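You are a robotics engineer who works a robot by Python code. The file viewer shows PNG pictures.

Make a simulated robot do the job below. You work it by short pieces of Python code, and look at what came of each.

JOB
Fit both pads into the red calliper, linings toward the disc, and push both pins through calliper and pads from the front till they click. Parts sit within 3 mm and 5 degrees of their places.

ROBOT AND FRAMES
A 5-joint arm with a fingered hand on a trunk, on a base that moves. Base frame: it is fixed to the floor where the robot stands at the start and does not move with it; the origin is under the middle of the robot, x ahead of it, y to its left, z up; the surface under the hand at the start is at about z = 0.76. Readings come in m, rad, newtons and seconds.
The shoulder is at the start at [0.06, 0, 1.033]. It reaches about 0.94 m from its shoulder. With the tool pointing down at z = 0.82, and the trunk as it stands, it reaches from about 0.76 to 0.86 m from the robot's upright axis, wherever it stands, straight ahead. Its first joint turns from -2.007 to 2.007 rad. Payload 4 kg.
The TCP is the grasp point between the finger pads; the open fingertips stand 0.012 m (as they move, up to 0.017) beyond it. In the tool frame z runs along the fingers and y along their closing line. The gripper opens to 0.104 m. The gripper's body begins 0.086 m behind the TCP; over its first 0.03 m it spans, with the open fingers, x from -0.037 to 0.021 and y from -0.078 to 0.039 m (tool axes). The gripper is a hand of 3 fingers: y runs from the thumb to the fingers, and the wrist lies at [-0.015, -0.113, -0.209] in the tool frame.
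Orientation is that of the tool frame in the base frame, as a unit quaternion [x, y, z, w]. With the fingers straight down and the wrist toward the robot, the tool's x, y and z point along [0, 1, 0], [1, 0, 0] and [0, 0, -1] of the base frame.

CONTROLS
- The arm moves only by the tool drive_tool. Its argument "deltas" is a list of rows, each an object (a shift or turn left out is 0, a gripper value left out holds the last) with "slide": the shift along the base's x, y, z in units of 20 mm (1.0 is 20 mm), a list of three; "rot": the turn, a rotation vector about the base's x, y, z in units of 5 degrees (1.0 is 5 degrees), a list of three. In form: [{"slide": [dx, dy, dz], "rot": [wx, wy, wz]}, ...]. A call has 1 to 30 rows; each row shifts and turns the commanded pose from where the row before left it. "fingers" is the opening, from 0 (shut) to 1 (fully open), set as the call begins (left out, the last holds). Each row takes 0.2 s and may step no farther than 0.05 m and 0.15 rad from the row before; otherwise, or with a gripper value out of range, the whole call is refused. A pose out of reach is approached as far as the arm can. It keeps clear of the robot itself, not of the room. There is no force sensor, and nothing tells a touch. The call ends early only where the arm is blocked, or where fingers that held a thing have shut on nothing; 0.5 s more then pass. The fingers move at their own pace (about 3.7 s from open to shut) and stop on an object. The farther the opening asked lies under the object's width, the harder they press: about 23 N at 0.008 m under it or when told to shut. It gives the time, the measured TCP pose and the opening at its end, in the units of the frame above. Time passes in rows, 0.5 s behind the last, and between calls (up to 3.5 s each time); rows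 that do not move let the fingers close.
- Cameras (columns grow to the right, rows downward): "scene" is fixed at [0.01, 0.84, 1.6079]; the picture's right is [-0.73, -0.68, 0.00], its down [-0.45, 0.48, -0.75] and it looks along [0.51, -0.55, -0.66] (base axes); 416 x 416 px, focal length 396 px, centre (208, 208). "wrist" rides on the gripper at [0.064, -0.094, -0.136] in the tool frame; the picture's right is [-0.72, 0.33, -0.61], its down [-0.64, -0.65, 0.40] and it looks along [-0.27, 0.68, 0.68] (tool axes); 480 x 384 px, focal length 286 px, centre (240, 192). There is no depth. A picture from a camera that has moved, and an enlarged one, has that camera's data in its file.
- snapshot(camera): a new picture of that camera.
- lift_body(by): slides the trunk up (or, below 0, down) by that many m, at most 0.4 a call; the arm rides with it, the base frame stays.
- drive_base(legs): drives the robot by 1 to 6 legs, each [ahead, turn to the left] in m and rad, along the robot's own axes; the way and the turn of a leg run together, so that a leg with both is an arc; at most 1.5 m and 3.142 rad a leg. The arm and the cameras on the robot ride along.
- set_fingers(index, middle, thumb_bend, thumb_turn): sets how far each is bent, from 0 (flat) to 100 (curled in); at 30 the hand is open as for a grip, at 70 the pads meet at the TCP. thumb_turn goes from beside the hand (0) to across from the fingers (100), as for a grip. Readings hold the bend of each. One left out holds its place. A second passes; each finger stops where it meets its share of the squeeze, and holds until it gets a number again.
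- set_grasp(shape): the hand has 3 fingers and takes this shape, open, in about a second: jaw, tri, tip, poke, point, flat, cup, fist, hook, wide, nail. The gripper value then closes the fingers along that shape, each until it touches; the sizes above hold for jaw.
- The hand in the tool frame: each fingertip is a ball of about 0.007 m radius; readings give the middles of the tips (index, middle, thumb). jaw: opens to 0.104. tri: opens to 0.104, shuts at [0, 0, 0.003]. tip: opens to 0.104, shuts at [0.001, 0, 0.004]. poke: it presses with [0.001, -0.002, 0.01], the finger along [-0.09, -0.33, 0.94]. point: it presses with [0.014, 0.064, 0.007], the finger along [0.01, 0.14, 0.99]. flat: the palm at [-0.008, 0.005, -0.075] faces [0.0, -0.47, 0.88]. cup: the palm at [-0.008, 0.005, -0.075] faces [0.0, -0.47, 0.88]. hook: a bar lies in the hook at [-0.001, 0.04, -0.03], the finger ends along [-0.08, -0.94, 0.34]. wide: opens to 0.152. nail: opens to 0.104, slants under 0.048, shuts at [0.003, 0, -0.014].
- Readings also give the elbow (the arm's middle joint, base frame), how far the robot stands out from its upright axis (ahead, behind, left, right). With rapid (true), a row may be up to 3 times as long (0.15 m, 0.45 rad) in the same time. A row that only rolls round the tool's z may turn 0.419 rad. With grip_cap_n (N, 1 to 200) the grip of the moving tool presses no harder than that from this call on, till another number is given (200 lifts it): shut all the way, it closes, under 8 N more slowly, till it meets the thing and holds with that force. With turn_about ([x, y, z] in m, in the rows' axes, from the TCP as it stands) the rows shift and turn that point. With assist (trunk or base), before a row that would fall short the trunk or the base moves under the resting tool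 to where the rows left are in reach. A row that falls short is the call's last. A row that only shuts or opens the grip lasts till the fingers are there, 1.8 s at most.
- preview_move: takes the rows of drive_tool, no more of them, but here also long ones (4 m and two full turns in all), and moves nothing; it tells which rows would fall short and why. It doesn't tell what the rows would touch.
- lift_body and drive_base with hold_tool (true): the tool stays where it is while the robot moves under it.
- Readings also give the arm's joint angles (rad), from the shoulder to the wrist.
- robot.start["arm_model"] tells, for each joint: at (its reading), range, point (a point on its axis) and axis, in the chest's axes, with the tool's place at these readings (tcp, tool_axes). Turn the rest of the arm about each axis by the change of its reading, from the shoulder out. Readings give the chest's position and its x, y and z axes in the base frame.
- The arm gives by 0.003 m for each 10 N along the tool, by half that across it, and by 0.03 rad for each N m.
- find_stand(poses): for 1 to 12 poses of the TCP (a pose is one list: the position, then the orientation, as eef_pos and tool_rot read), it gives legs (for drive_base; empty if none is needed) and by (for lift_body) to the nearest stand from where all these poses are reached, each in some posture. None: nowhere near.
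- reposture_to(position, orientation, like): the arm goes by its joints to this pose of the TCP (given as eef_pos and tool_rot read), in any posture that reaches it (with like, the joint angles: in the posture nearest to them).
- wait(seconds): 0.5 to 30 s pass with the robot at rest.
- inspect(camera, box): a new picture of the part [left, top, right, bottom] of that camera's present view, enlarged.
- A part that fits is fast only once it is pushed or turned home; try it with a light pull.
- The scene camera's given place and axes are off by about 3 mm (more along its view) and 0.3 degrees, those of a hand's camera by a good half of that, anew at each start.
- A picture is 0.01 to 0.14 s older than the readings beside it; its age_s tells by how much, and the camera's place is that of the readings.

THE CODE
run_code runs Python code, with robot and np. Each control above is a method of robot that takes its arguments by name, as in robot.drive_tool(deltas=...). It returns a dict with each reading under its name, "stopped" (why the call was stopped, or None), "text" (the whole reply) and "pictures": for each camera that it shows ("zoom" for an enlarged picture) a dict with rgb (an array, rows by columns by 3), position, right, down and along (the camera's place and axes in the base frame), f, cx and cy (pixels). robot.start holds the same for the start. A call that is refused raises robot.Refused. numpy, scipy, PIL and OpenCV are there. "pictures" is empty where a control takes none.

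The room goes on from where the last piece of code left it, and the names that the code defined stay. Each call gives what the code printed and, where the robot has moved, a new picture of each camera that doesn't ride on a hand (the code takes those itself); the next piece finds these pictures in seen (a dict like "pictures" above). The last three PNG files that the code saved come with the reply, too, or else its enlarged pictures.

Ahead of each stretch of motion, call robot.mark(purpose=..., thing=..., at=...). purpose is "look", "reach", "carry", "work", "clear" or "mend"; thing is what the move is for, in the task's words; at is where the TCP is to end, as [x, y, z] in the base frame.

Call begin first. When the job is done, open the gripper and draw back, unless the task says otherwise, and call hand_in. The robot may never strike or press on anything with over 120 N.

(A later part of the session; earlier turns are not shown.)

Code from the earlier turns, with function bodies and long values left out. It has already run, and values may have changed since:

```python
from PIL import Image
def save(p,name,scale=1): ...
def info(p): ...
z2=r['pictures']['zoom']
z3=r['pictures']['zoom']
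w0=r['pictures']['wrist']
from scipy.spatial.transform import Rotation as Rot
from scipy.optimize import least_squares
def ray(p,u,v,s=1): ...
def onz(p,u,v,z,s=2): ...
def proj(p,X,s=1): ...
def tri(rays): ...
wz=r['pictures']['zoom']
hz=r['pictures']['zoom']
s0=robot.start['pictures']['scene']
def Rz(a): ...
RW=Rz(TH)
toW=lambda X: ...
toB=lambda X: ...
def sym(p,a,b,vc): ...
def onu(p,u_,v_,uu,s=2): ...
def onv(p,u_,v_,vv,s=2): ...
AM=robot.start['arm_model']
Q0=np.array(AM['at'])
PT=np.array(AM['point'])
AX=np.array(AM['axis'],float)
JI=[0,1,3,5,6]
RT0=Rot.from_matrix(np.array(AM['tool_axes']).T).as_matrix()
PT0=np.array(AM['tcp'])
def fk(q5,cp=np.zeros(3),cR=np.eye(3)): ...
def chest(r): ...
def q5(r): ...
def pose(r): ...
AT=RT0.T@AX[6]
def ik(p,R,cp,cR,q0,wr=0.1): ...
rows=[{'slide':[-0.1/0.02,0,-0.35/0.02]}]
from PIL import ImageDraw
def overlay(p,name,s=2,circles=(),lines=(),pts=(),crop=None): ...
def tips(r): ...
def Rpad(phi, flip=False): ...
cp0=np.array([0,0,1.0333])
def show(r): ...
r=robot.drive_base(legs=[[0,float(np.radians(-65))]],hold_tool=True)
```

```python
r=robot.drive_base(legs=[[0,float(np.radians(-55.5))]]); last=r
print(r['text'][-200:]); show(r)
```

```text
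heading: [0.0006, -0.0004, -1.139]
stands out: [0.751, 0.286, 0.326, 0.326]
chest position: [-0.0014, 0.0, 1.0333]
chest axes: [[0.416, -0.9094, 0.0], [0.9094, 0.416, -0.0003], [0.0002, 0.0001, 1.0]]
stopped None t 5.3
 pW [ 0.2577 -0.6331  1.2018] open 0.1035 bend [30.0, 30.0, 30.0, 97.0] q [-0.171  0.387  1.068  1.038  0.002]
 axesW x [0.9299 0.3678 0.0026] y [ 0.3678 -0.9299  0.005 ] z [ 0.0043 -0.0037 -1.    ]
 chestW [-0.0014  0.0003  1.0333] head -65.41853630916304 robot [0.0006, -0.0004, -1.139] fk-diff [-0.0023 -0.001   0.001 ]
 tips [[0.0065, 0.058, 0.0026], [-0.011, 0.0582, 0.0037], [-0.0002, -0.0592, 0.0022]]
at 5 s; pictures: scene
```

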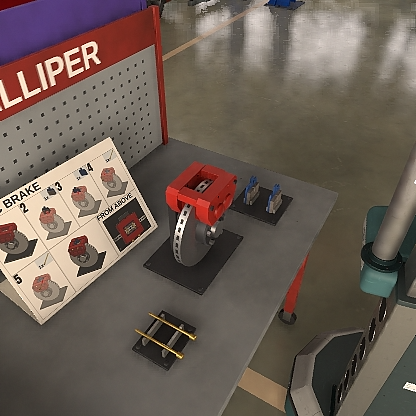

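```python
LOG=[]
def rows_from(poses,start):
    p0,R0=start; rows=[]
    for p,R in poses:
        rows.append({'slide':((p-p0)/0.02).tolist(),'rot':(Rot.from_matrix(R@R0.T).as_rotvec()/np.radians(5)).tolist()}); p0,R0=p,R
    return rows
def ease(n,ramp=0.25):
    t=(np.arange(n)+0.5)/n; v=np.minimum(1,np.minimum(t,1-t)/ramp); v=0.25+0.75*v; s=np.cumsum(v); return s/s[-1]
def resample(dense,step=0.042,rstep=0.125,nmin=2):
    # dense: list of (p,R); returns eased subset
    d=[0]
    for (p0,R0),(p1,R1) in zip(dense[:-1],dense[1:]):
        d.append(d[-1]+max(np.linalg.norm(p1-p0)/step,Rot.from_matrix(R1@R0.T).magnitude()/rstep,1e-9))
    d=np.array(d); n=max(nmin,int(np.ceil(d[-1]*1.22))); out=[]
    for s in ease(n)*d[-1]:
        i=min(max(np.searchsorted(d,s),1),len(d)-1); a=min(1,(s-d[i-1])/(d[i]-d[i-1]))
        (p0,R0),(p1,R1)=dense[i-1],dense[i]
        out.append((p0+a*(p1-p0),Rot.from_rotvec(a*Rot.from_matrix(R1@R0.T).as_rotvec()).as_matrix()@R0))
    return out
def fkr(r): return fk(q5(r),*chest(r))
def best_phi(pB,r,flip=False,q0=None):
    cp,cR=chest(r); q0=q5(r) if q0 is None else q0
    def f(x):
        a=fk(x[:5],cp,cR); return np.r_[a[0]-pB,Rot.from_matrix(a[1]@Rpad(x[5],flip).T).as_rotvec()]
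    s=least_squares(f,np.r_[q0,-0.1]); return s.x[:5],s.x[5],np.abs(s.fun).max()
qg,phi,e=best_phi(toB([0.583,-0.122,0.851]),last,q0=[-1.2,0.5,1.9,0.05,-0.16]); print(qg,np.degrees(phi),e)
cp,cR=chest(last)
qa,ph2,e=best_phi(toB([0.565,-0.120,0.93]),last,q0=qg); print(qa,np.degrees(ph2))
qs=q5(last)
dense=[]
for s in np.linspace(0,1,80):
    q=qs+(qa-qs)*np.array([1-(1-s)**1.6,s**1.3,s**1.3,s**1.3,s]); dense.append(fk(q,cp,cR))
ps=resample(dense); rows=rows_from(ps,dense[0]); print(len(rows)); print(np.array([toW(p) for p,R in ps])[::3])
pv=robot.preview_move(deltas=rows); print(pv['text'])
if pv['text'].startswith('every'):
    r=robot.drive_tool(deltas=rows,fingers=0.30); last=r; show(r); print(r['pictures'].keys()); print('aim',toW(ps[-1][0]),qa)
    r=robot.snapshot(camera="wrist"); w1=r['pictures']['wrist']; save(w1,'a.png',2); LOG.append(('w1',last))
    r=robot.inspect(camera="scene",box=[220,130,300,210]); h1=r['pictures']['zoom']; overlay(h1,'b.png',circles=[(t,0.007) for t in tips(last)])
```

```text
[-1.2374  0.532   1.9054  0.0522 -0.1591] -5.520798702241269 6.776801342311956e-13
[-1.2369  0.3434  1.9298  0.2165 -0.1597] -5.542457822203566
22
[[ 0.2674 -0.6284  1.2018]
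 [ 0.3328 -0.596   1.1916]
 [ 0.4281 -0.5293  1.1671]
 [ 0.5102 -0.4422  1.1331]
 [ 0.569  -0.3414  1.0899]
 [ 0.5977 -0.2338  1.0348]
 [ 0.589  -0.1476  0.9721]
 [ 0.565  -0.12    0.93  ]]
every row is in reach
fingertips at the last pose, as now bent (base frame): [[0.635, 0.027, 0.926], [0.639, 0.01, 0.927], [0.522, -0.005, 0.928]]
stopped None t 10.0
 pW [ 0.5675 -0.1219  0.9277] open 0.0328 bend [58.0, 58.0, 57.0, 100.0] q [-1.234  0.346  1.925  0.218 -0.162]
 axesW x [-0.0004  0.9952 -0.098 ] y [ 1.      0.0003 -0.001 ] z [-0.001  -0.098  -0.9952]
 chestW [-0.0016  0.0004  1.0334] head -65.3597233223304 robot [0.0006, -0.0004, -1.139] fk-diff [-0.0015  0.0003  0.0028]
 tips [[0.0055, 0.0228, 0.0043], [-0.011, 0.023, 0.0032], [0.0, -0.0235, 0.0027]]
dict_keys([])
aim [ 0.565 -0.12   0.93 ] [-1.2369  0.3434  1.9298  0.2165 -0.1597]
at 10 s; pictures: scene, a.png, b.png
```

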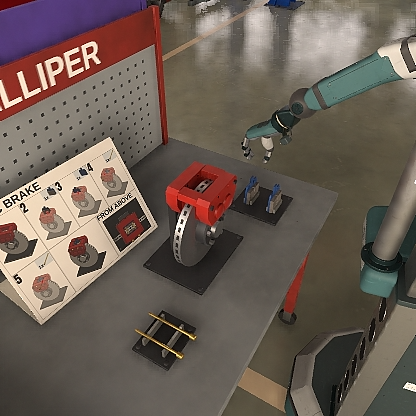

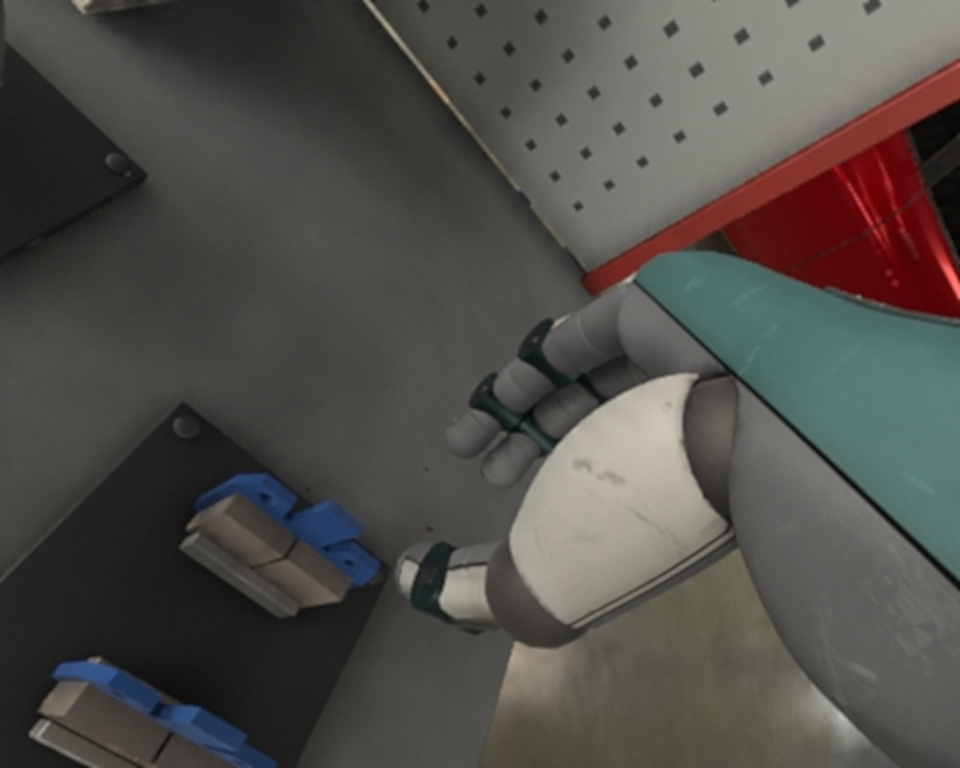

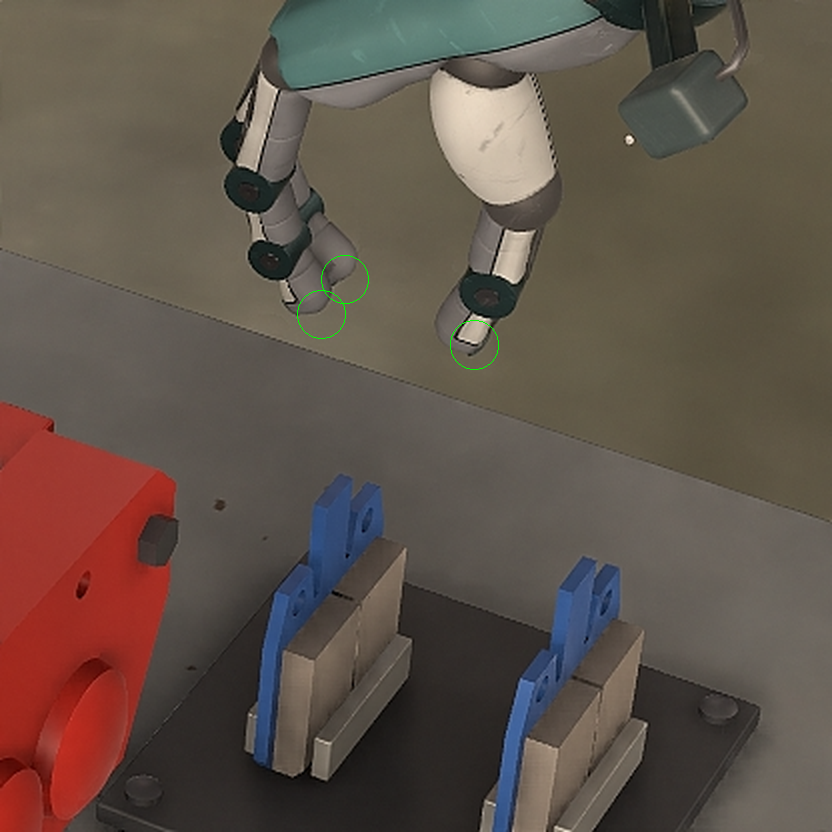

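```python
def zoom(cam,box): return robot.inspect(camera=cam,box=[int(round(b)) for b in box])['pictures']['zoom']
def bright(p,g=0.6):
    q=dict(p); q['rgb']=(255*(p['rgb']/255.)**g).astype(np.uint8); return q
w1a=zoom("wrist",[80,195,230,315]); save(bright(w1a),'a.png',2)
w1b=zoom("wrist",[180,180,330,300]); overlay(bright(w1b),'b.png',circles=[(t,0.007) for t in tips(last)])
w1c=zoom("wrist",[0,30,100,110]); save(bright(w1c),'c.png',2)
p,R=pose(last); print('cam in tool',R.T@(w1['position']-p),R.T@w1['right'],R.T@w1['down'],R.T@w1['along'])
p,R=pose(robot.start); print('cam in tool',R.T@(w0['position']-p),R.T@w0['right'],R.T@w0['down'],R.T@w0['along'])
```

```text
cam in tool [ 0.0642 -0.0938 -0.1382] [-0.72    0.3249 -0.6132] [-0.6396 -0.6535  0.4049] [-0.2692  0.6838  0.6782]
cam in tool [ 0.0631 -0.0942 -0.1351] [-0.7202  0.3259 -0.6126] [-0.6403 -0.6521  0.4059] [-0.2672  0.6846  0.6782]
at 10 s; pictures: a.png, b.png, c.png
```

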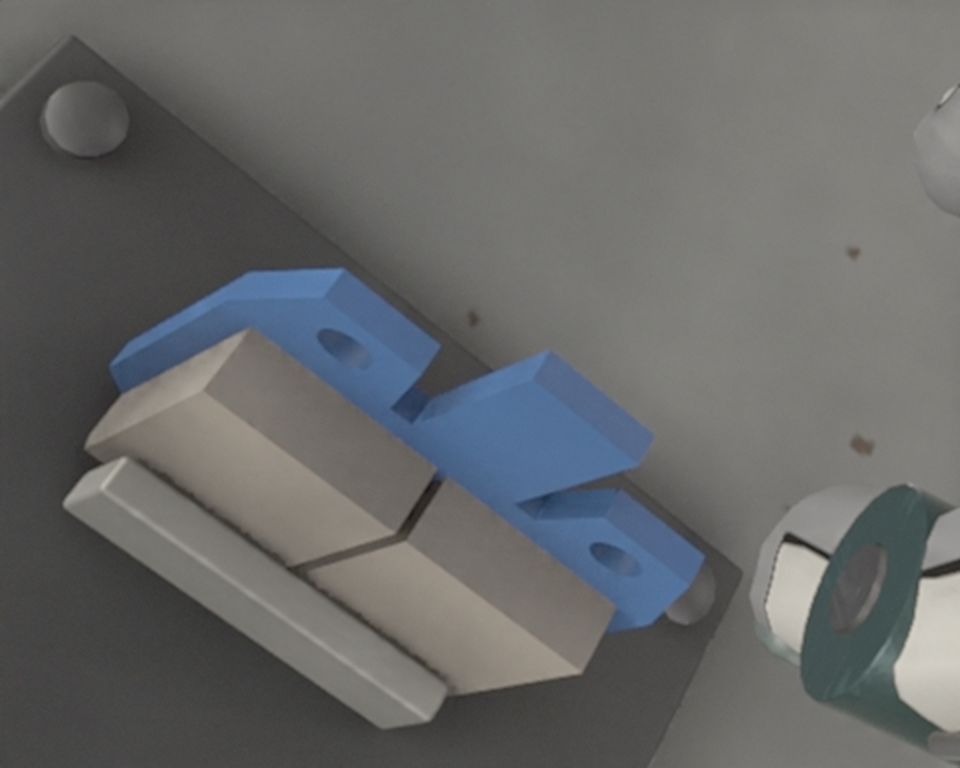

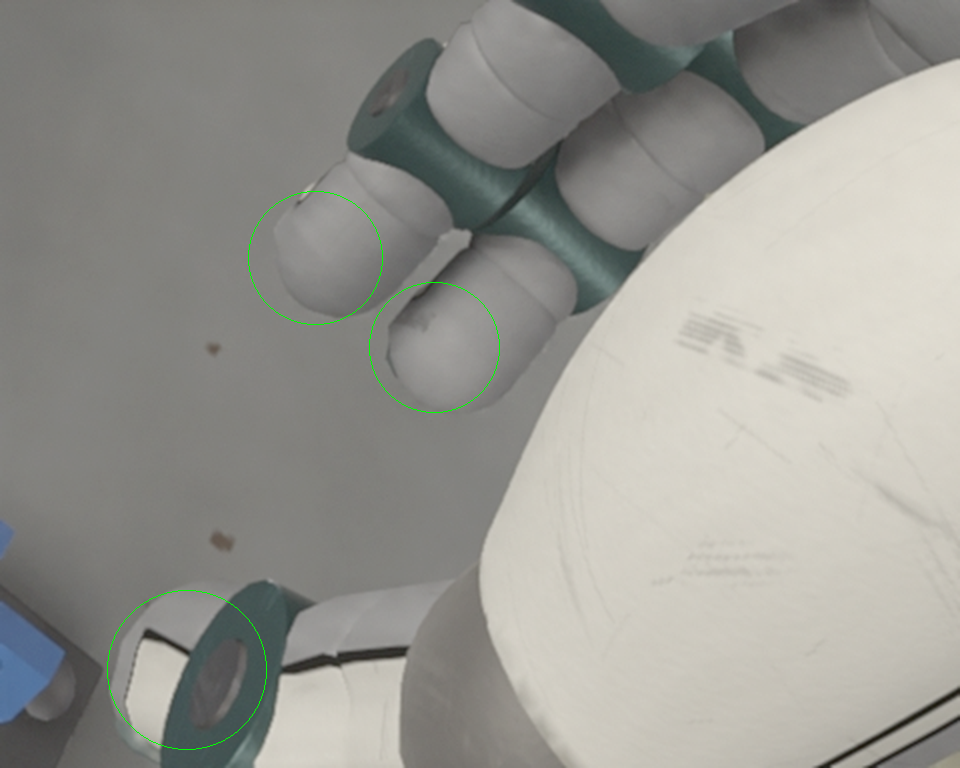

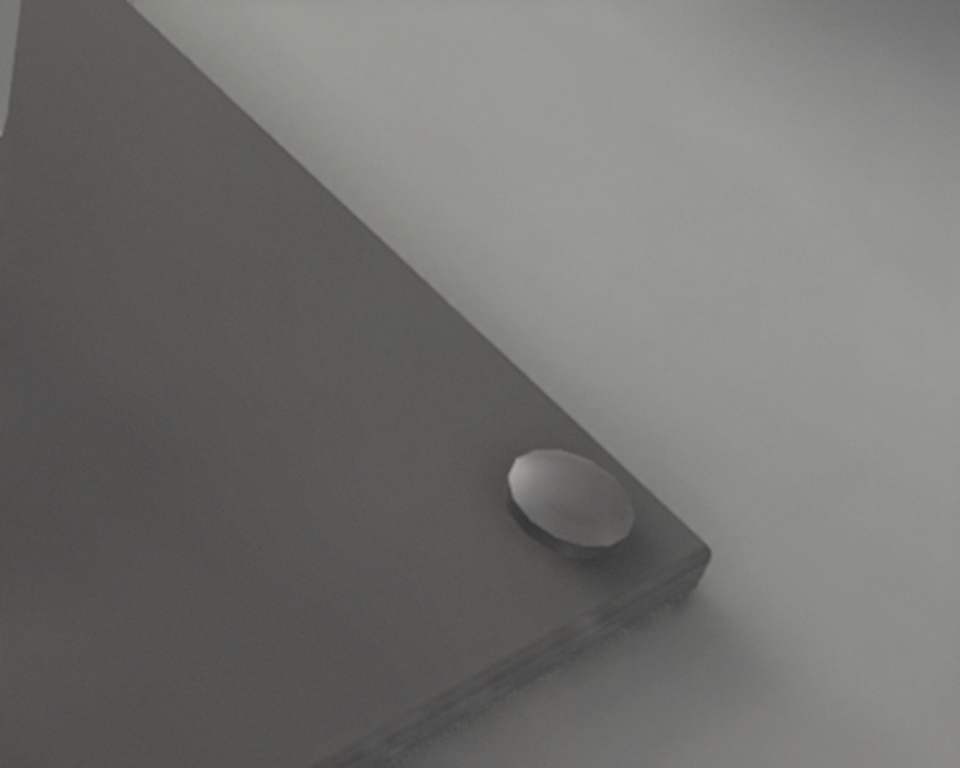

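```python
def camR(p): return np.c_[p['right'],p['down'],p['along']]
for w,rr in ((w0,robot.start),(w1,last)):
    p,R=fkr(rr); print('cam in fk tool',R.T@(w['position']-p),R.T@w['right'],R.T@w['down'],R.T@w['along'])
def corr(p,dx):
    q=dict(p); R=Rot.from_matrix(camR(p)).as_matrix(); q['position']=np.array(p['position'])+R@dx[:3]; R=R@Rot.from_rotvec(dx[3:]).as_matrix()
    q['right'],q['down'],q['along']=R.T; return q
OBS=[] # (group, pic, name, (u,v), sigma px at 2x)
def add(g,p,d,sig=2.0):
    for k,v in d.items(): OBS.append((g,p,k,np.array(v,float),sig))
add('S',z3,{'st_fl':(16,566),'st_nl':(560,770),'st_nr':(773,451),'A_hl':(246,333),'A_hr':(324,238),'A_tfl':(277,226),'A_tfr':(308,189),'A_tbl':(263,222),'A_tbr':(293,185),'A_elf':(237,325),'A_erf':(339,199),'A_elb':(219,320),'A_erb':(323,195),'A_ll':(263,394),'A_lr':(369,268),'s1':(123,407),'s2':(156,220),'s3':(207,259)},1.5)
add('S',z2,{'cp_fl':(72,641),'cp_nl':(398,797),'cp_nr':(629,482)},1.5)
add('w0',wz,{'st_fr':(817,574),'s1':(436,424),'s3':(893,465),'s4':(958,130)},2)
add('w1',w1a,{'st_fl':(73,36),'st_fr':(742,571),'A_tfl':(532,380),'A_tfr':(637,467),'A_tbl':(550,350),'A_tbr':(655,435),'A_elf':(323,298),'A_elb':(343,267),'A_erf':(688,585),'A_erb':(706,556),'A_hl':(344,348),'A_hr':(615,559),'A_ll':(205,393),'A_lr':(580,674),'s1':(473,318),'s2':(861,444),'s3':(787,508),'s4':(853,252)},2)
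add('w1',w1c,{'cp_fr':(712,550)},5)
def bundle(extra=None,verbose=True):
    names=sorted({o[2] for o in OBS}); groups=sorted({o[0] for o in OBS if o[0]!='S'})
    X0=[]
    for n in names:
        rs=[ray(o[1],*o[3],2) for o in OBS if o[2]==n]
        gs={o[0] for o in OBS if o[2]==n}
        X0.append(tri(rs)[0] if len(gs)>1 else rs[0][0]+rs[0][1]*(0.766-rs[0][0][2])/rs[0][1][2])
    ng=len(groups)
    def unpack(x): return x[:6],x[6:12],{g:x[12+6*i:18+6*i] for i,g in enumerate(groups)},{n:x[12+6*ng+3*i:15+6*ng+3*i] for i,n in enumerate(names)}
    def f(x):
        S,M,G,P=unpack(x); res=[S/np.array([.003,.003,.006,.005,.005,.005]),M/np.array([.0017,.0017,.003,.003,.003,.003])]
        for g in groups: res.append(G[g]/np.array([.0004]*3+[.001]*3))
        cache={}
        for g,p,n,uv,sg in OBS:
            if id(p) not in cache: cache[id(p)]=corr(p,S if g=='S' else M+G[g])
            res.append((proj(cache[id(p)],P[n],2)-uv)/sg)
        if extra: res.append(np.array(extra(P,S,M)))
        return np.concatenate(res)
    s=least_squares(f,np.r_[np.zeros(12+6*ng),np.ravel(X0)],x_scale=0.001,loss='soft_l1',f_scale=2)
    S,M,G,P=unpack(s.x); cov=np.linalg.pinv(s.jac.T@s.jac); sd=unpack(np.sqrt(np.diag(cov)))
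    if verbose:
        print('rms',np.sqrt(np.mean(s.fun**2)),'max',np.abs(s.fun).max()); print('S',S,'\nM',M,'sd',sd[1]); print(G)
        for n in names: print(n,toW(P[n]),sd[3][n])
    return S,M,G,P
def extra(P,S,M):
    e=[]
    pl=['st_fl','st_nl','st_nr','st_fr','cp_fl','cp_nl','cp_nr','cp_fr']; zm=np.mean([P[k][2] for k in pl])
    e+=[(P[k][2]-zm)/0.0003 for k in pl]; e.append((zm-0.766)/0.005)
    zs=np.mean([P[k][2] for k in ('s1','s2','s3','s4')]); e+=[(P[k][2]-zs)/0.0003 for k in ('s1','s2','s3','s4')]
    for a,L1,L2 in (('st',.16,.15),('cp',.19,.24)):
        fl,nl,nr,fr=[P[a+'_'+k] for k in ('fl','nl','nr','fr')]
        e+=list((fl+nr-nl-fr)/0.0005); e.append((fl-nl)@(nr-nl)/L2/0.0005); e.append((np.linalg.norm(fl-nl)-L1+.0005)/0.0005); e.append((np.linalg.norm(nr-nl)-L2+.0005)/0.0005)
    return e
S,M,G,P=bundle(extra)
```

```text
cam in fk tool [ 0.0645 -0.092  -0.1354] [-0.719   0.3271 -0.6133] [-0.6413 -0.6523  0.404 ] [-0.2679  0.6838  0.6787]
cam in fk tool [ 0.0638 -0.0923 -0.1355] [-0.7199  0.3262 -0.6127] [-0.64   -0.6537  0.4039] [-0.2687  0.6829  0.6792]
rms 0.3435779166414232 max 1.6635719377444882
S [ 0.0026  0.0014 -0.0015 -0.002   0.0008 -0.0003] 
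M [ 0.0005 -0.0007  0.0012 -0.0024  0.0005  0.0009] sd [0.0016 0.0016 0.0026 0.0024 0.0024 0.0021]
{'w0': array([ 0.    ,  0.    , -0.    ,  0.    , -0.0001, -0.0001]), 'w1': array([ 0.    , -0.    ,  0.    , -0.0003,  0.0001,  0.0002])}
A_elb [ 0.5823 -0.0908  0.8356] [0.0023 0.0017 0.0023]
A_elf [ 0.5773 -0.0911  0.8358] [0.0023 0.0017 0.0023]
A_erb [ 0.5826 -0.1559  0.8348] [0.0024 0.0018 0.0025]
A_erf [ 0.5773 -0.1549  0.836 ] [0.0024 0.0018 0.0025]
A_hl [ 0.5777 -0.099   0.8274] [0.0023 0.0017 0.0023]
A_hr [ 0.5775 -0.1471  0.8278] [0.0024 0.0018 0.0025]
A_ll [ 0.5669 -0.0904  0.8165] [0.0023 0.0018 0.0023]
A_lr [ 0.567  -0.1564  0.8152] [0.0024 0.0018 0.0025]
A_tbl [ 0.5823 -0.1143  0.8529] [0.0023 0.0017 0.0023]
A_tbr [ 0.582  -0.1321  0.8538] [0.0024 0.0018 0.0024]
A_tfl [ 0.5779 -0.1144  0.8528] [0.0023 0.0017 0.0023]
A_tfr [ 0.5772 -0.1321  0.8539] [0.0024 0.0018 0.0024]
cp_fl [0.7094 0.2873 0.7654] [0.0026 0.002  0.0022]
cp_fr [0.7092 0.0481 0.7654] [0.0024 0.0021 0.0022]
cp_nl [0.5199 0.2871 0.7654] [0.0025 0.002  0.0022]
cp_nr [0.5197 0.0477 0.7654] [0.0024 0.0019 0.0022]
s1 [ 0.6266 -0.1305  0.7596] [0.0024 0.0018 0.0023]
s2 [ 0.6581 -0.2134  0.7598] [0.0025 0.0019 0.0023]
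s3 [ 0.6367 -0.2045  0.7597] [0.0024 0.0019 0.0023]
s4 [ 0.6922 -0.1916  0.7597] [0.0024 0.0019 0.0023]
st_fl [ 0.6181 -0.049   0.7653] [0.0023 0.0018 0.0022]
st_fr [ 0.6179 -0.1983  0.7654] [0.0024 0.0019 0.0022]
st_nl [ 0.4584 -0.0488  0.7654] [0.0023 0.0019 0.0022]
st_nr [ 0.4581 -0.1982  0.7654] [0.0023 0.0019 0.0022]
at 10 s; pictures: none, as the robot has not moved
```

```python
TM=np.array([0.064,-0.094,-0.136]); RM=Rot.from_matrix(np.c_[[-0.7197,0.326,-0.613],[-0.6403,-0.653,0.4045],[-0.2683,0.6837,0.6787]]).as_matrix()
def tool_of(w):
    R=Rot.from_matrix(camR(w)).as_matrix()@RM.T; return np.array(w['position'])-R@TM,R
def cur():
    global wl
    wl=robot.snapshot(camera="wrist")['pictures']['wrist']; return tool_of(wl)
DIFF=[]
def go(rows,**kw):
    global last
    last=robot.drive_tool(deltas=rows,**kw); p,R=cur(); DIFF.append(R.T@(pose(last)[0]-p))
    print('stopped',last['stopped'],'t',last['time'],'| pW',toW(p),'open',last['opening'],'bend',last['bend'],'q',q5(last)); print('   axesW x',toW(R[:,0]),'y',toW(R[:,1]),'z',toW(R[:,2]),'chest z',last['chest position'][2]); print('   tips',last['fingertips'])
    tail=last['text'].split('chest axes')[1].split('\n')[1:]
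    if tail: print('   ',tail)
    return p,R
def slerp(R0,R1,a): return Rot.from_rotvec(a*Rot.from_matrix(R1@R0.T).as_rotvec()).as_matrix()@R0
p0,R0=cur(); print(toW(p0))
tab=toB([0.580,-0.1232,0.847]); GP=np.array([-0.00275,-0.0004,0.0035])
pg=tab-Rpad(phi)@GP; qg,phi,e=best_phi(pg,last); Rg=Rpad(phi); print(toW(pg),np.degrees(phi))
dense=[(p0+(pg-p0)*np.array([1-(1-s)**2.5]*2+[s]),slerp(R0,Rg,s)) for s in np.linspace(0,1,40)]
rows=rows_from(resample(dense,step=0.014),dense[0]); print(len(rows))
p,R=go(rows,fingers=0.15)
def ctips(): 
    p,R=tool_of(wl); return [(p+R@np.array(t),0.007) for t in last['fingertips']]
w2=zoom("wrist",[140,180,290,300]); overlay(bright(corr(w2,M)),'a.png',circles=ctips(),pts=[P[k] for k in P if k.startswith('A_')])
h2=zoom("scene",[228,155,278,205]); overlay(corr(h2,S),'b.png',circles=ctips())
```

```text
[ 0.5677 -0.1216  0.9299]
[ 0.5804 -0.1201  0.8502] -5.416370735563095
8
stopped None t 12.0 | pW [ 0.5793 -0.119   0.8493] open 0.0155 bend [63.0, 64.0, 63.0, 100.0] q [-1.241  0.522  1.925  0.044 -0.155]
   axesW x [-0.0013  0.9957 -0.0931] y [ 1.      0.0012 -0.0019] z [-0.0018 -0.0931 -0.9957] chest z 1.0333
   tips [[0.0058, 0.0154, 0.0039], [-0.0105, 0.0145, 0.0038], [-0.0001, -0.0174, 0.0031]]
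at 12 s; pictures: scene, a.png, b.png
```

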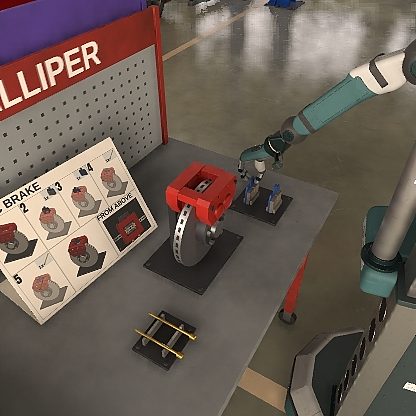

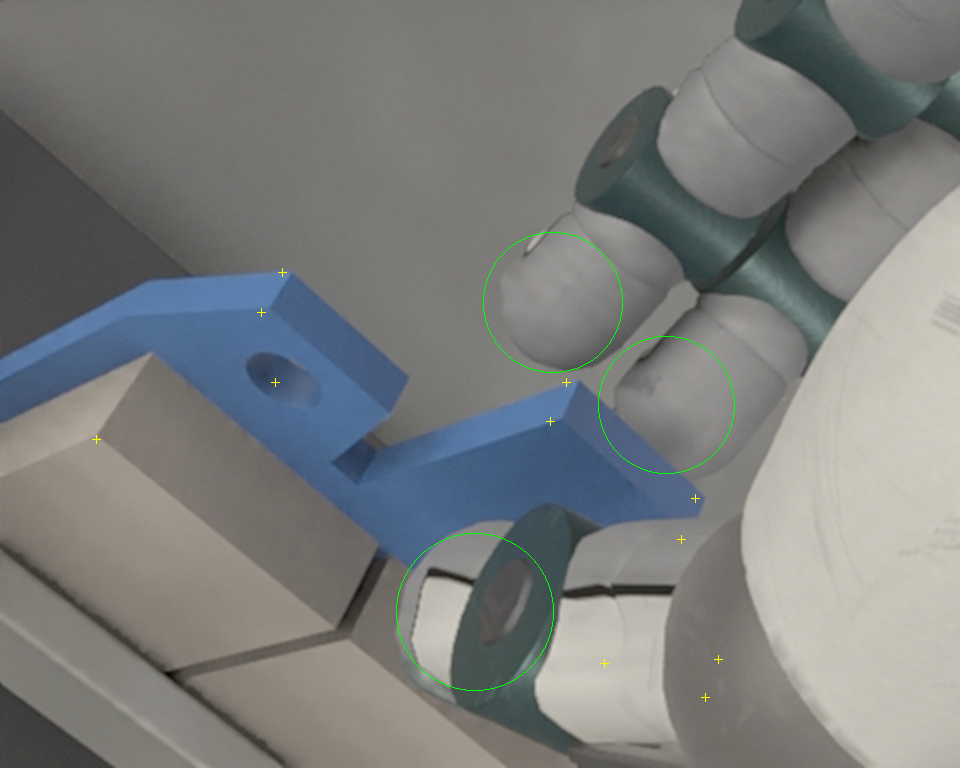

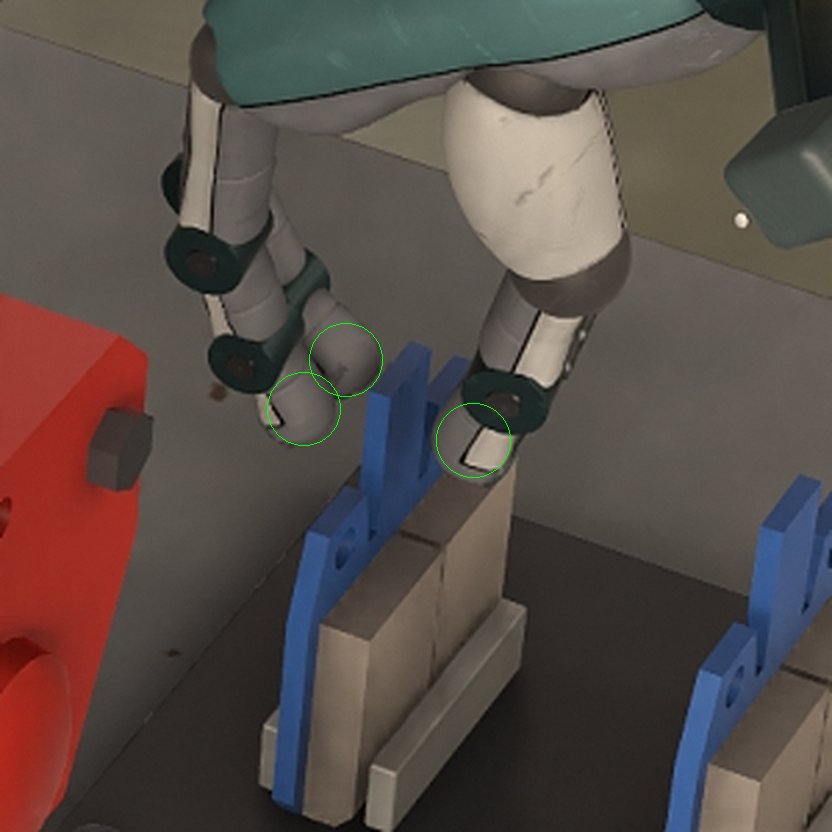

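```python
add('w2',w2,{'A_tbl':(578,379),'A_tfl':(559,421),'A_tbr':(705,497),'A_elb':(290,271),'A_elf':(269,310),'A_hl':(284,380),'A_ll':(106,438)},2)
add('w2',w2,{'f2_i':(564,303),'f2_m':(676,406),'f2_t':(480,610)},6)
add('S',h2,{'f2_i':(303,406),'f2_m':(346,357),'f2_t':(472,441)},3)
KN={k:t[0] for k,t in zip(('f2_i','f2_m','f2_t'),ctips())}
def extra2(P,S,M):
    e=extra(P,S,M)
    for k in KN: e+=list((P[k]-KN[k])/0.0015)
    return e
S,M,G,P=bundle(extra2)
print({k:toW(v) for k,v in KN.items()}); print(DIFF)
```

```text
rms 0.33929383478160874 max 1.56691173291631
S [ 0.003   0.0013 -0.0013 -0.002   0.0005 -0.0001] 
M [-0.0002 -0.0007  0.0015 -0.0026  0.0011  0.0007] sd [0.0009 0.0009 0.0015 0.0021 0.0022 0.002 ]
{'w0': array([ 0.    ,  0.    , -0.    , -0.    , -0.    , -0.0001]), 'w1': array([ 0.0002, -0.0001,  0.0001, -0.0002,  0.0005,  0.0002]), 'w2': array([-0.0003,  0.0001, -0.    , -0.0001, -0.0003,  0.    ])}
A_elb [ 0.5822 -0.0907  0.8357] [0.0011 0.0009 0.0012]
A_elf [ 0.5773 -0.0909  0.836 ] [0.0011 0.0009 0.0012]
A_erb [ 0.5825 -0.1556  0.8351] [0.0012 0.0011 0.0014]
A_erf [ 0.5772 -0.1546  0.8363] [0.0012 0.0011 0.0014]
A_hl [ 0.5776 -0.0988  0.8277] [0.0011 0.0009 0.0012]
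A_hr [ 0.5774 -0.1468  0.828 ] [0.0011 0.001  0.0014]
A_ll [ 0.567  -0.0903  0.8167] [0.0011 0.0009 0.0013]
A_lr [ 0.5669 -0.1562  0.8155] [0.0011 0.0011 0.0014]
A_tbl [ 0.5821 -0.1139  0.8536] [0.0011 0.0009 0.0012]
A_tbr [ 0.5818 -0.1319  0.854 ] [0.0011 0.001  0.0012]
A_tfl [ 0.5778 -0.1143  0.8529] [0.0011 0.0009 0.0012]
A_tfr [ 0.577  -0.1318  0.8542] [0.0011 0.001  0.0013]
cp_fl [0.7094 0.2871 0.7654] [0.0017 0.0013 0.0012]
cp_fr [0.7091 0.0478 0.7654] [0.0013 0.0013 0.0012]
cp_nl [0.5199 0.287  0.7655] [0.0016 0.0014 0.0012]
cp_nr [0.5197 0.0476 0.7654] [0.0013 0.0013 0.0012]
f2_i [ 0.5949 -0.1139  0.8451] [0.001  0.001  0.0011]
f2_m [ 0.5938 -0.13    0.8467] [0.001  0.001  0.0011]
f2_t [ 0.5619 -0.1191  0.8461] [0.001  0.001  0.0011]
s1 [ 0.6266 -0.1304  0.7597] [0.0011 0.001  0.0013]
s2 [ 0.6581 -0.2133  0.7599] [0.0012 0.0012 0.0013]
s3 [ 0.6367 -0.2044  0.7598] [0.0011 0.0011 0.0013]
s4 [ 0.6921 -0.1915  0.7599] [0.0012 0.0011 0.0013]
st_fl [ 0.6181 -0.0491  0.7653] [0.0011 0.001  0.0012]
st_fr [ 0.6179 -0.1982  0.7654] [0.0011 0.001  0.0012]
st_nl [ 0.4584 -0.0488  0.7654] [0.0011 0.0012 0.0012]
st_nr [ 0.4581 -0.1982  0.7655] [0.0012 0.0012 0.0012]
{'f2_i': array([ 0.5947, -0.1135,  0.8448]), 'f2_m': array([ 0.5938, -0.1298,  0.8464]), 'f2_t': array([ 0.5619, -0.1194,  0.8462])}
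[array([-0.0004, -0.0004,  0.0003])]
at 12 s; pictures: none, as the robot has not moved
```

```python
def row(dW=(0,0,0),rW=(0,0,0)): return {'slide':(toB(dW)/0.02).tolist(),'rot':(toB(rW)/5.).tolist()}
p,R=go([row((0.0007,-0.0012,0.0012))]+[row()]*5,fingers=0.0)
w3=zoom("wrist",[100,180,290,332]); overlay(bright(corr(w3,M)),'a.png',circles=ctips(),pts=[P[k] for k in P if k.startswith('A_')])
h3=zoom("scene",[228,158,278,208]); overlay(corr(h3,S),'b.png',circles=ctips(),pts=[P[k] for k in P if k.startswith('A_')])
```

```text
stopped None t 13.5 | pW [ 0.5814 -0.1207  0.8501] open 0.0002 bend [71.0, 67.0, 72.0, 100.0] q [-1.239  0.52   1.923  0.047 -0.159]
   axesW x [-0.      0.9955 -0.0953] y [ 1.     -0.0001 -0.0009] z [-0.0009 -0.0953 -0.9954] chest z 1.0333
   tips [[0.0119, 0.0017, 0.0019], [-0.0106, 0.0094, 0.0054], [-0.0006, -0.0038, 0.0019]]
at 14 s; pictures: scene, a.png, b.png
```

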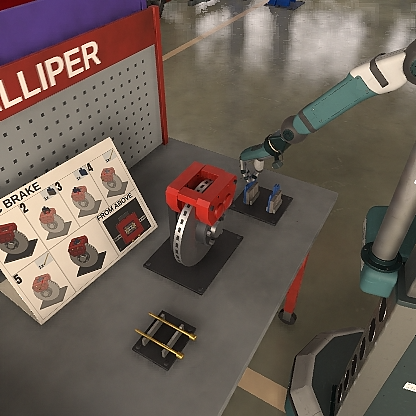

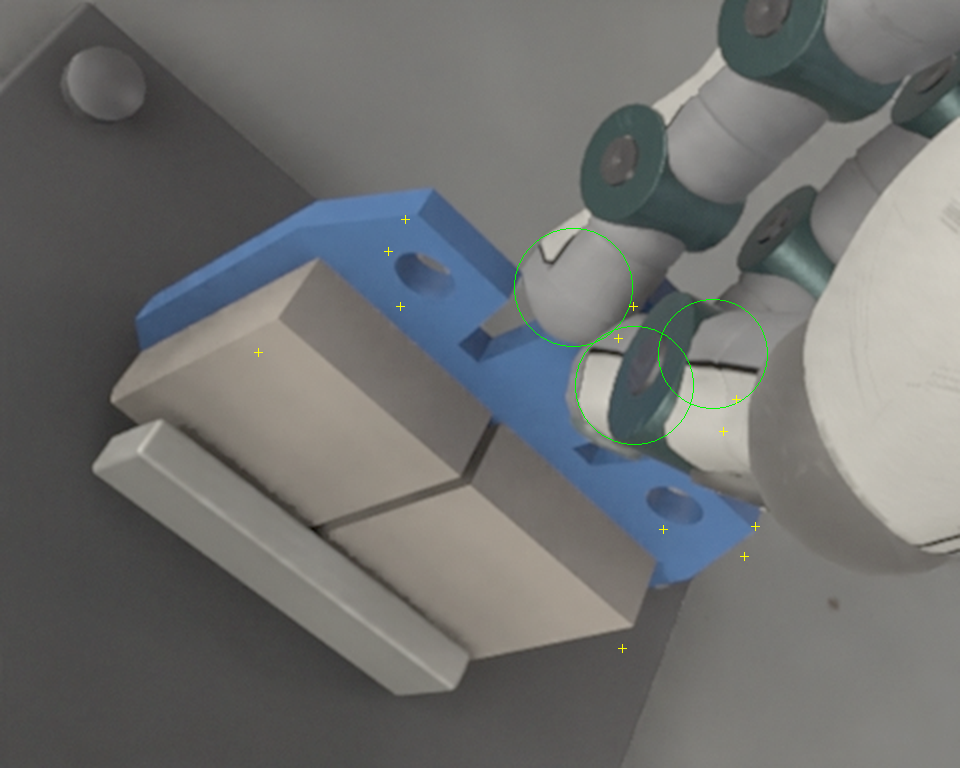

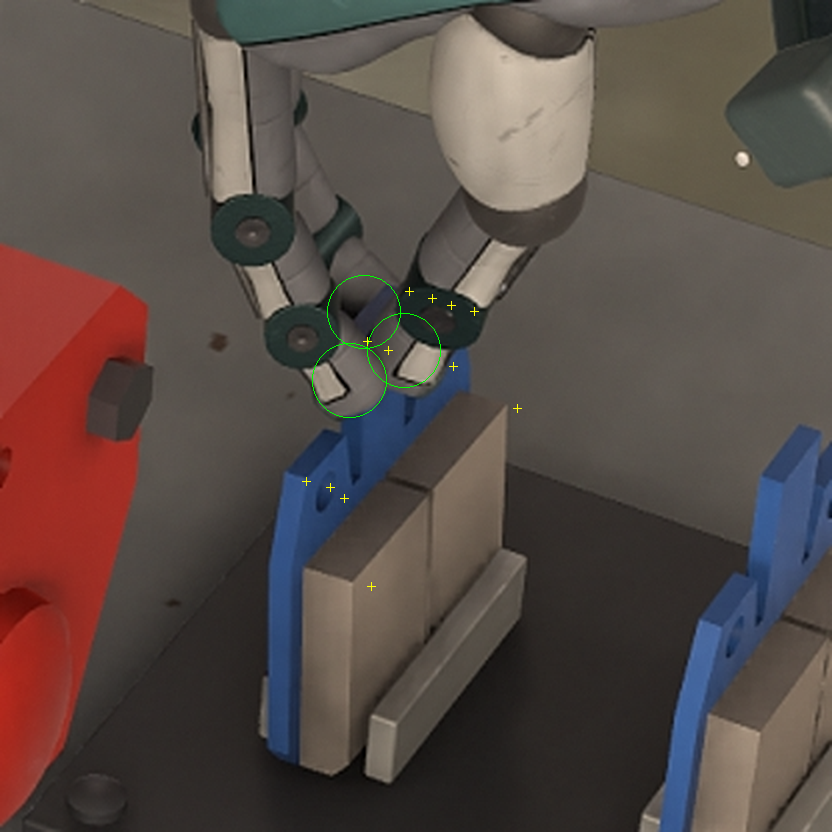

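```python
robot.mark(purpose="mend",thing="rear pad",at=p.tolist())
p,R=go([row()]*2,fingers=0.18)
last=robot.set_grasp(shape="tip"); print(last['fingertips'],last['bend'],last['opening']); p,R=cur(); print(toW(p))
w4=zoom("wrist",[100,180,290,332]); overlay(bright(corr(w4,M)),'a.png',circles=ctips(),pts=[P[k] for k in P if k.startswith('A_')])
h4=zoom("scene",[218,148,288,218]); overlay(corr(h4,S),'b.png',circles=ctips(),pts=[P[k] for k in P if k.startswith('A_')])
```

```text
stopped None t 15.0 | pW [ 0.5814 -0.1208  0.8504] open 0.0206 bend [63.0, 62.0, 61.0, 100.0] q [-1.239  0.52   1.922  0.049 -0.155]
   axesW x [ 0.0017  0.9956 -0.094 ] y [ 1.     -0.0018 -0.0013] z [-0.0014 -0.094  -0.9956] chest z 1.0333
   tips [[0.0057, 0.0172, 0.0041], [-0.0111, 0.017, 0.0035], [-0.0001, -0.0173, 0.0018]]
[[0.0017, 0.0571, 0.0031], [-0.0091, -0.0049, -0.0431], [0.0002, -0.0583, 0.0026]] [32.0, 91.0, 33.0, 97.0] 0.0929
[ 0.5813 -0.1208  0.8504]
at 17 s; pictures: scene, a.png, b.png
```

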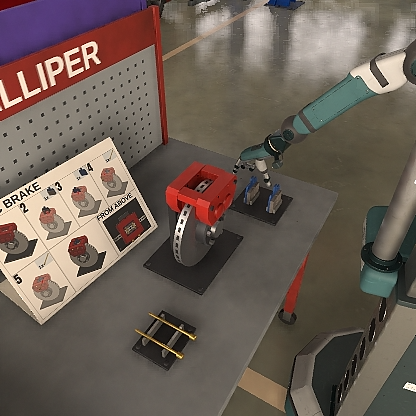

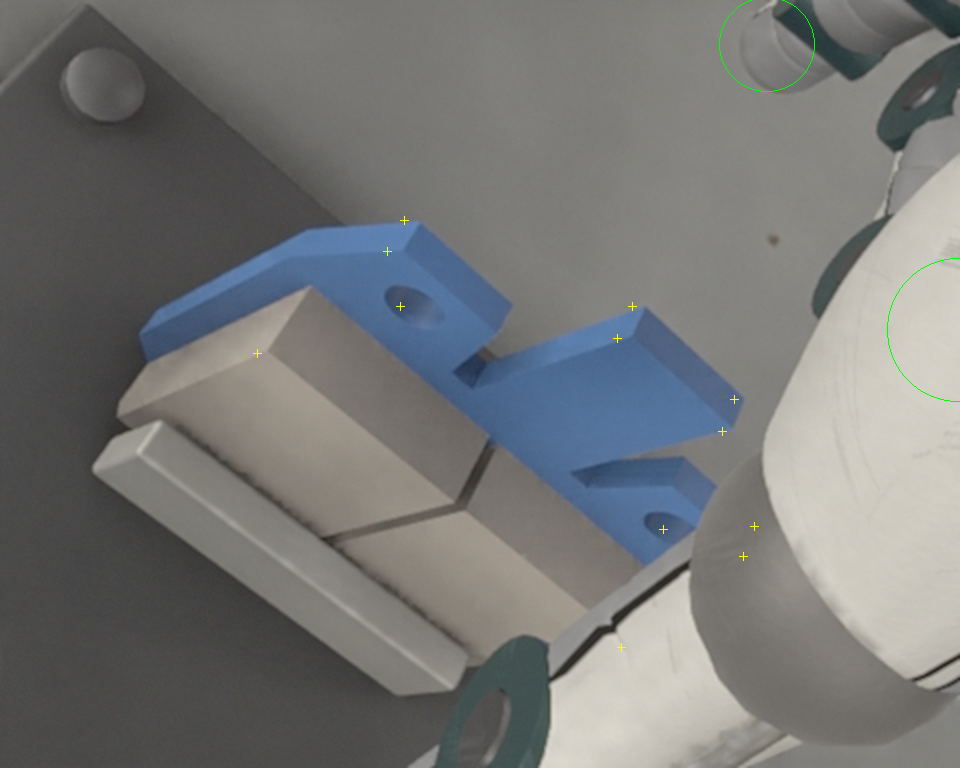

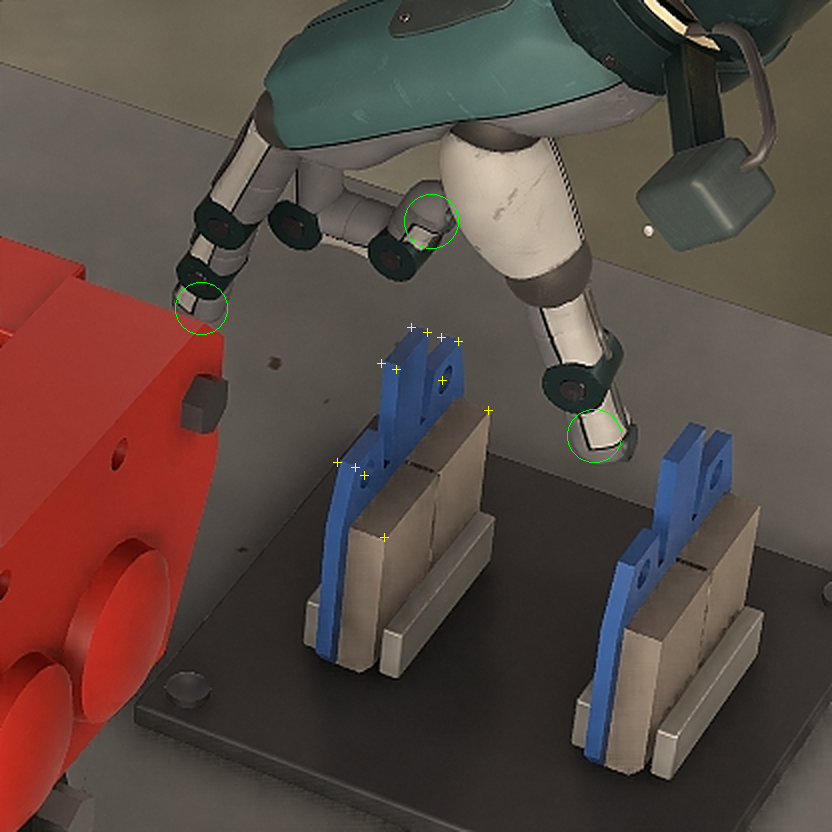

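```python
robot.mark(purpose="reach",thing="rear pad",at=toB([0.5806,-0.1248,0.8507]).tolist())
p,R=go([row((-0.0002,-0.0013,0.0001))]*3+[row()]*12,fingers=0.12,grip_cap_n=12)
w5=zoom("wrist",[100,180,290,332]); overlay(bright(corr(w5,M)),'a.png',circles=ctips())
h5=zoom("scene",[228,158,278,208]); overlay(corr(h5,S),'b.png',circles=ctips())
```

```text
stopped None t 20.0 | pW [ 0.5799 -0.1239  0.8516] open 0.0117 bend [64.0, 93.0, 64.0, 100.0] q [-1.232  0.522  1.92   0.049 -0.161]
   axesW x [ 0.0015  0.9951 -0.0984] y [ 1.     -0.0015 -0.0001] z [-0.0002 -0.0984 -0.9951] chest z 1.0333
   tips [[-0.0006, 0.0128, 0.0045], [-0.0086, -0.004, -0.0471], [0.0, -0.0136, 0.003]]
at 20 s; pictures: scene, a.png, b.png
```

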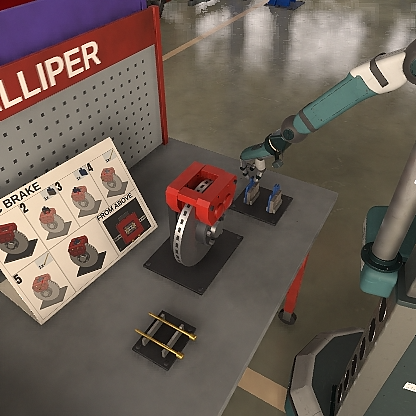

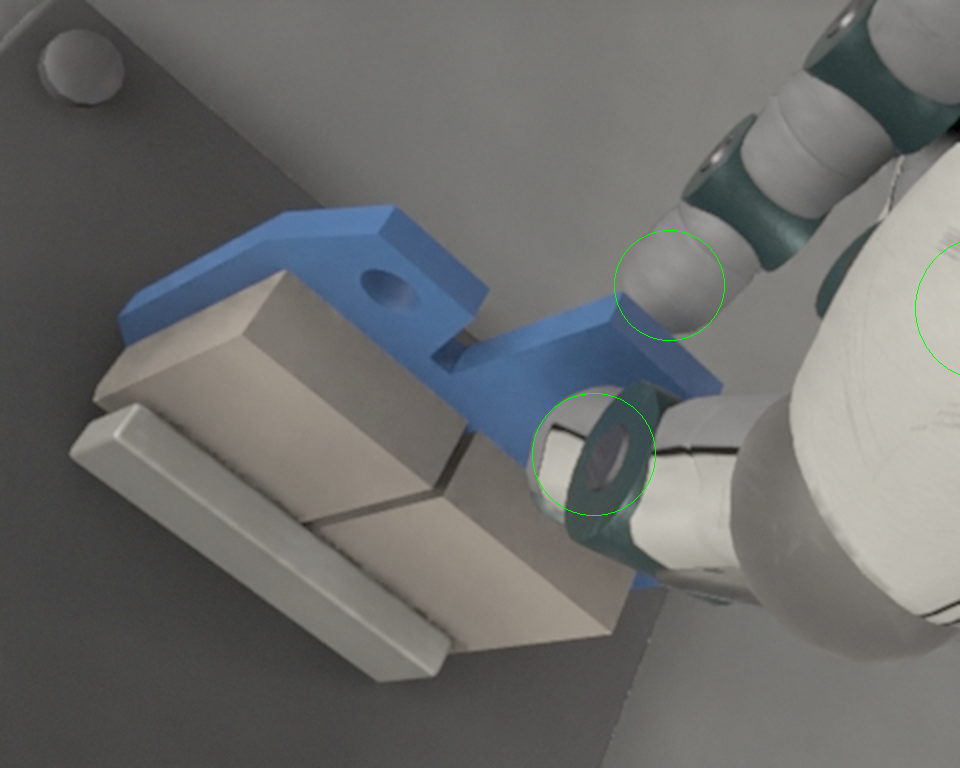

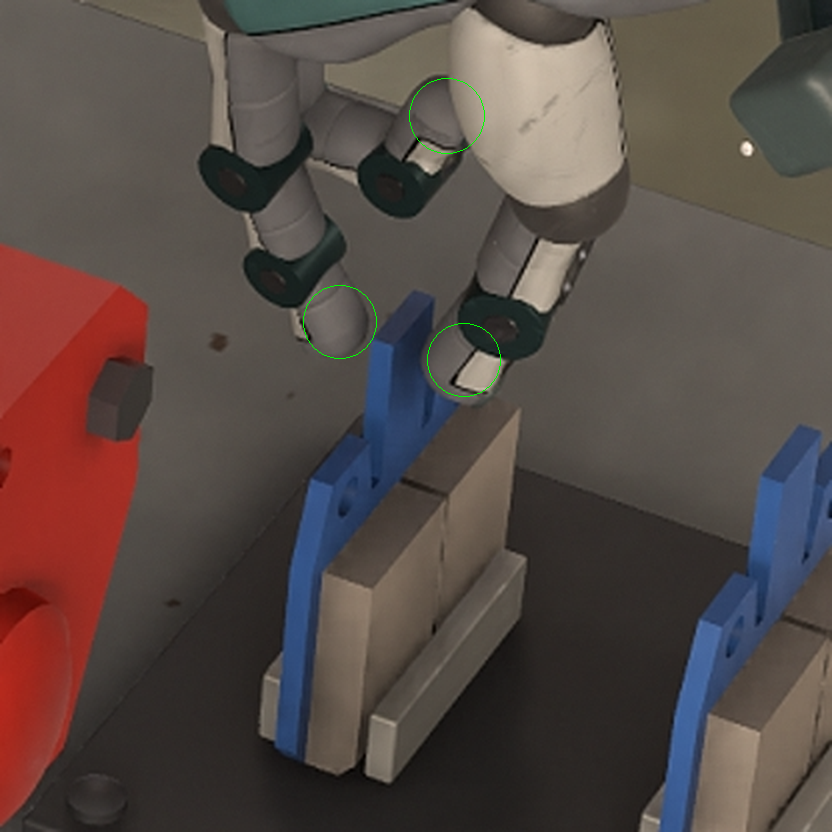

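```python
p,R=go([row((0.0006,0,-0.001))]+[row()]*4,fingers=0.0,grip_cap_n=14)
w6=zoom("wrist",[100,180,290,332]); overlay(bright(corr(w6,M)),'a.png',circles=ctips())
h6=zoom("scene",[228,158,278,208]); overlay(corr(h6,S),'b.png',circles=ctips())
```

```text
stopped None t 22.1 | pW [ 0.5797 -0.1244  0.8511] open 0.0018 bend [70.0, 100.0, 69.0, 100.0] q [-1.232  0.522  1.922  0.045 -0.162]
   axesW x [ 0.0018  0.9951 -0.0987] y [ 1.     -0.0018  0.0002] z [ 0.0001 -0.0987 -0.9951] chest z 1.0333
   tips [[0.0023, 0.0056, 0.0034], [-0.0089, -0.0022, -0.0583], [0.0004, -0.0077, 0.0036]]
at 22 s; pictures: scene, a.png, b.png
```

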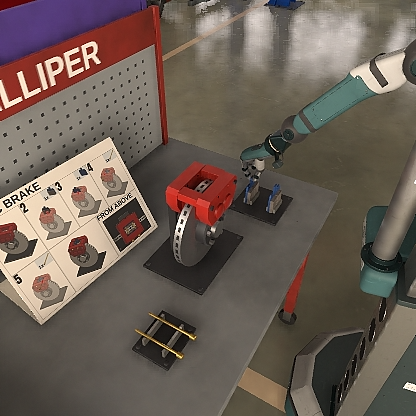

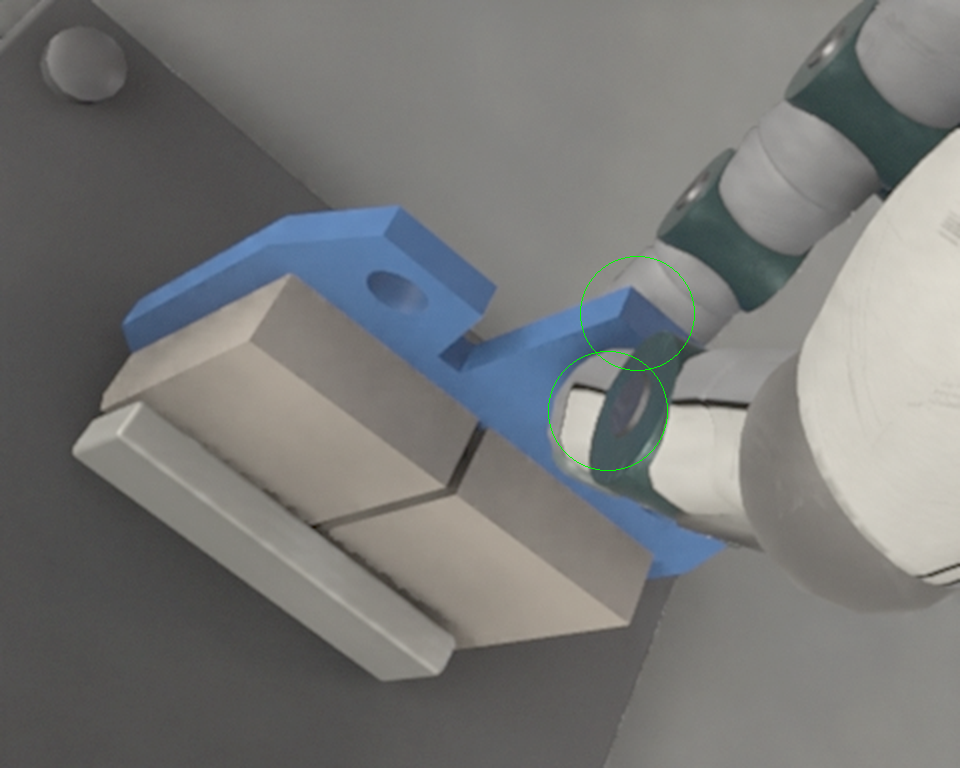

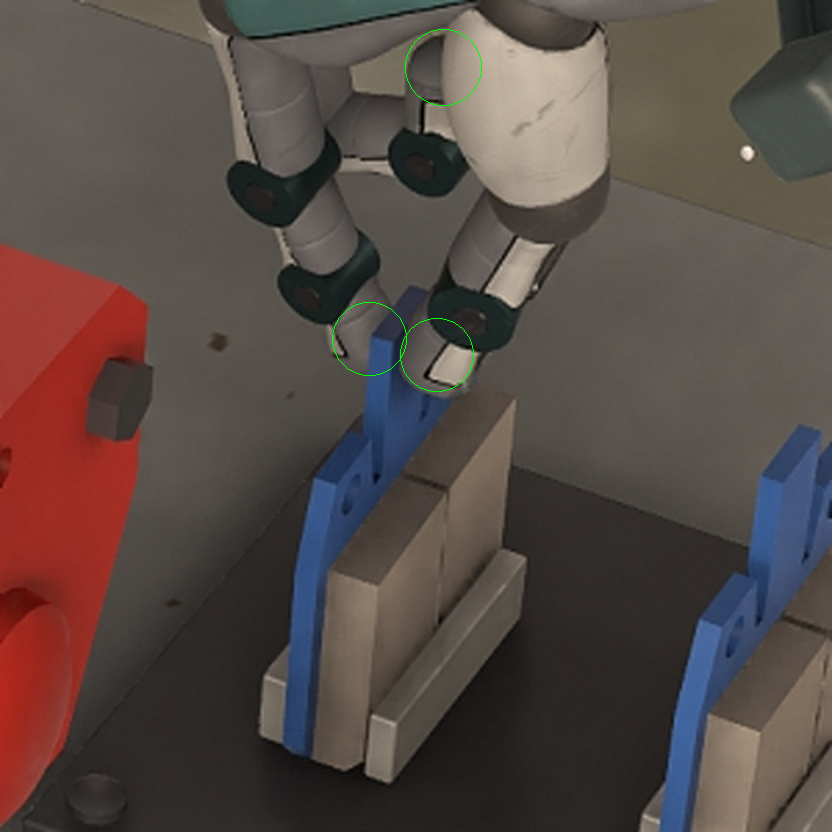

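```python
robot.mark(purpose="carry",thing="rear pad",at=toB([0.611,0.167,1.042]).tolist())
p,R=go([row((0,0,d)) for d in (0.003,0.006,0.008,0.008,0.005)])
w7=zoom("wrist",[100,180,290,332]); save(bright(w7),'a.png',2)
h7=zoom("scene",[228,150,278,200]); save(bright(h7,0.8),'b.png',2)
```

```text
stopped None t 23.7 | pW [ 0.5803 -0.1247  0.8805] open 0.0016 bend [70.0, 100.0, 69.0, 100.0] q [-1.232  0.463  1.909  0.119 -0.162]
   axesW x [ 0.0016  0.9952 -0.0976] y [ 1.     -0.0018 -0.002 ] z [-0.0021 -0.0976 -0.9952] chest z 1.0333
   tips [[0.0023, 0.0056, 0.0034], [-0.0093, -0.002, -0.0585], [0.0004, -0.0077, 0.0036]]
at 24 s; pictures: scene, a.png, b.png
```

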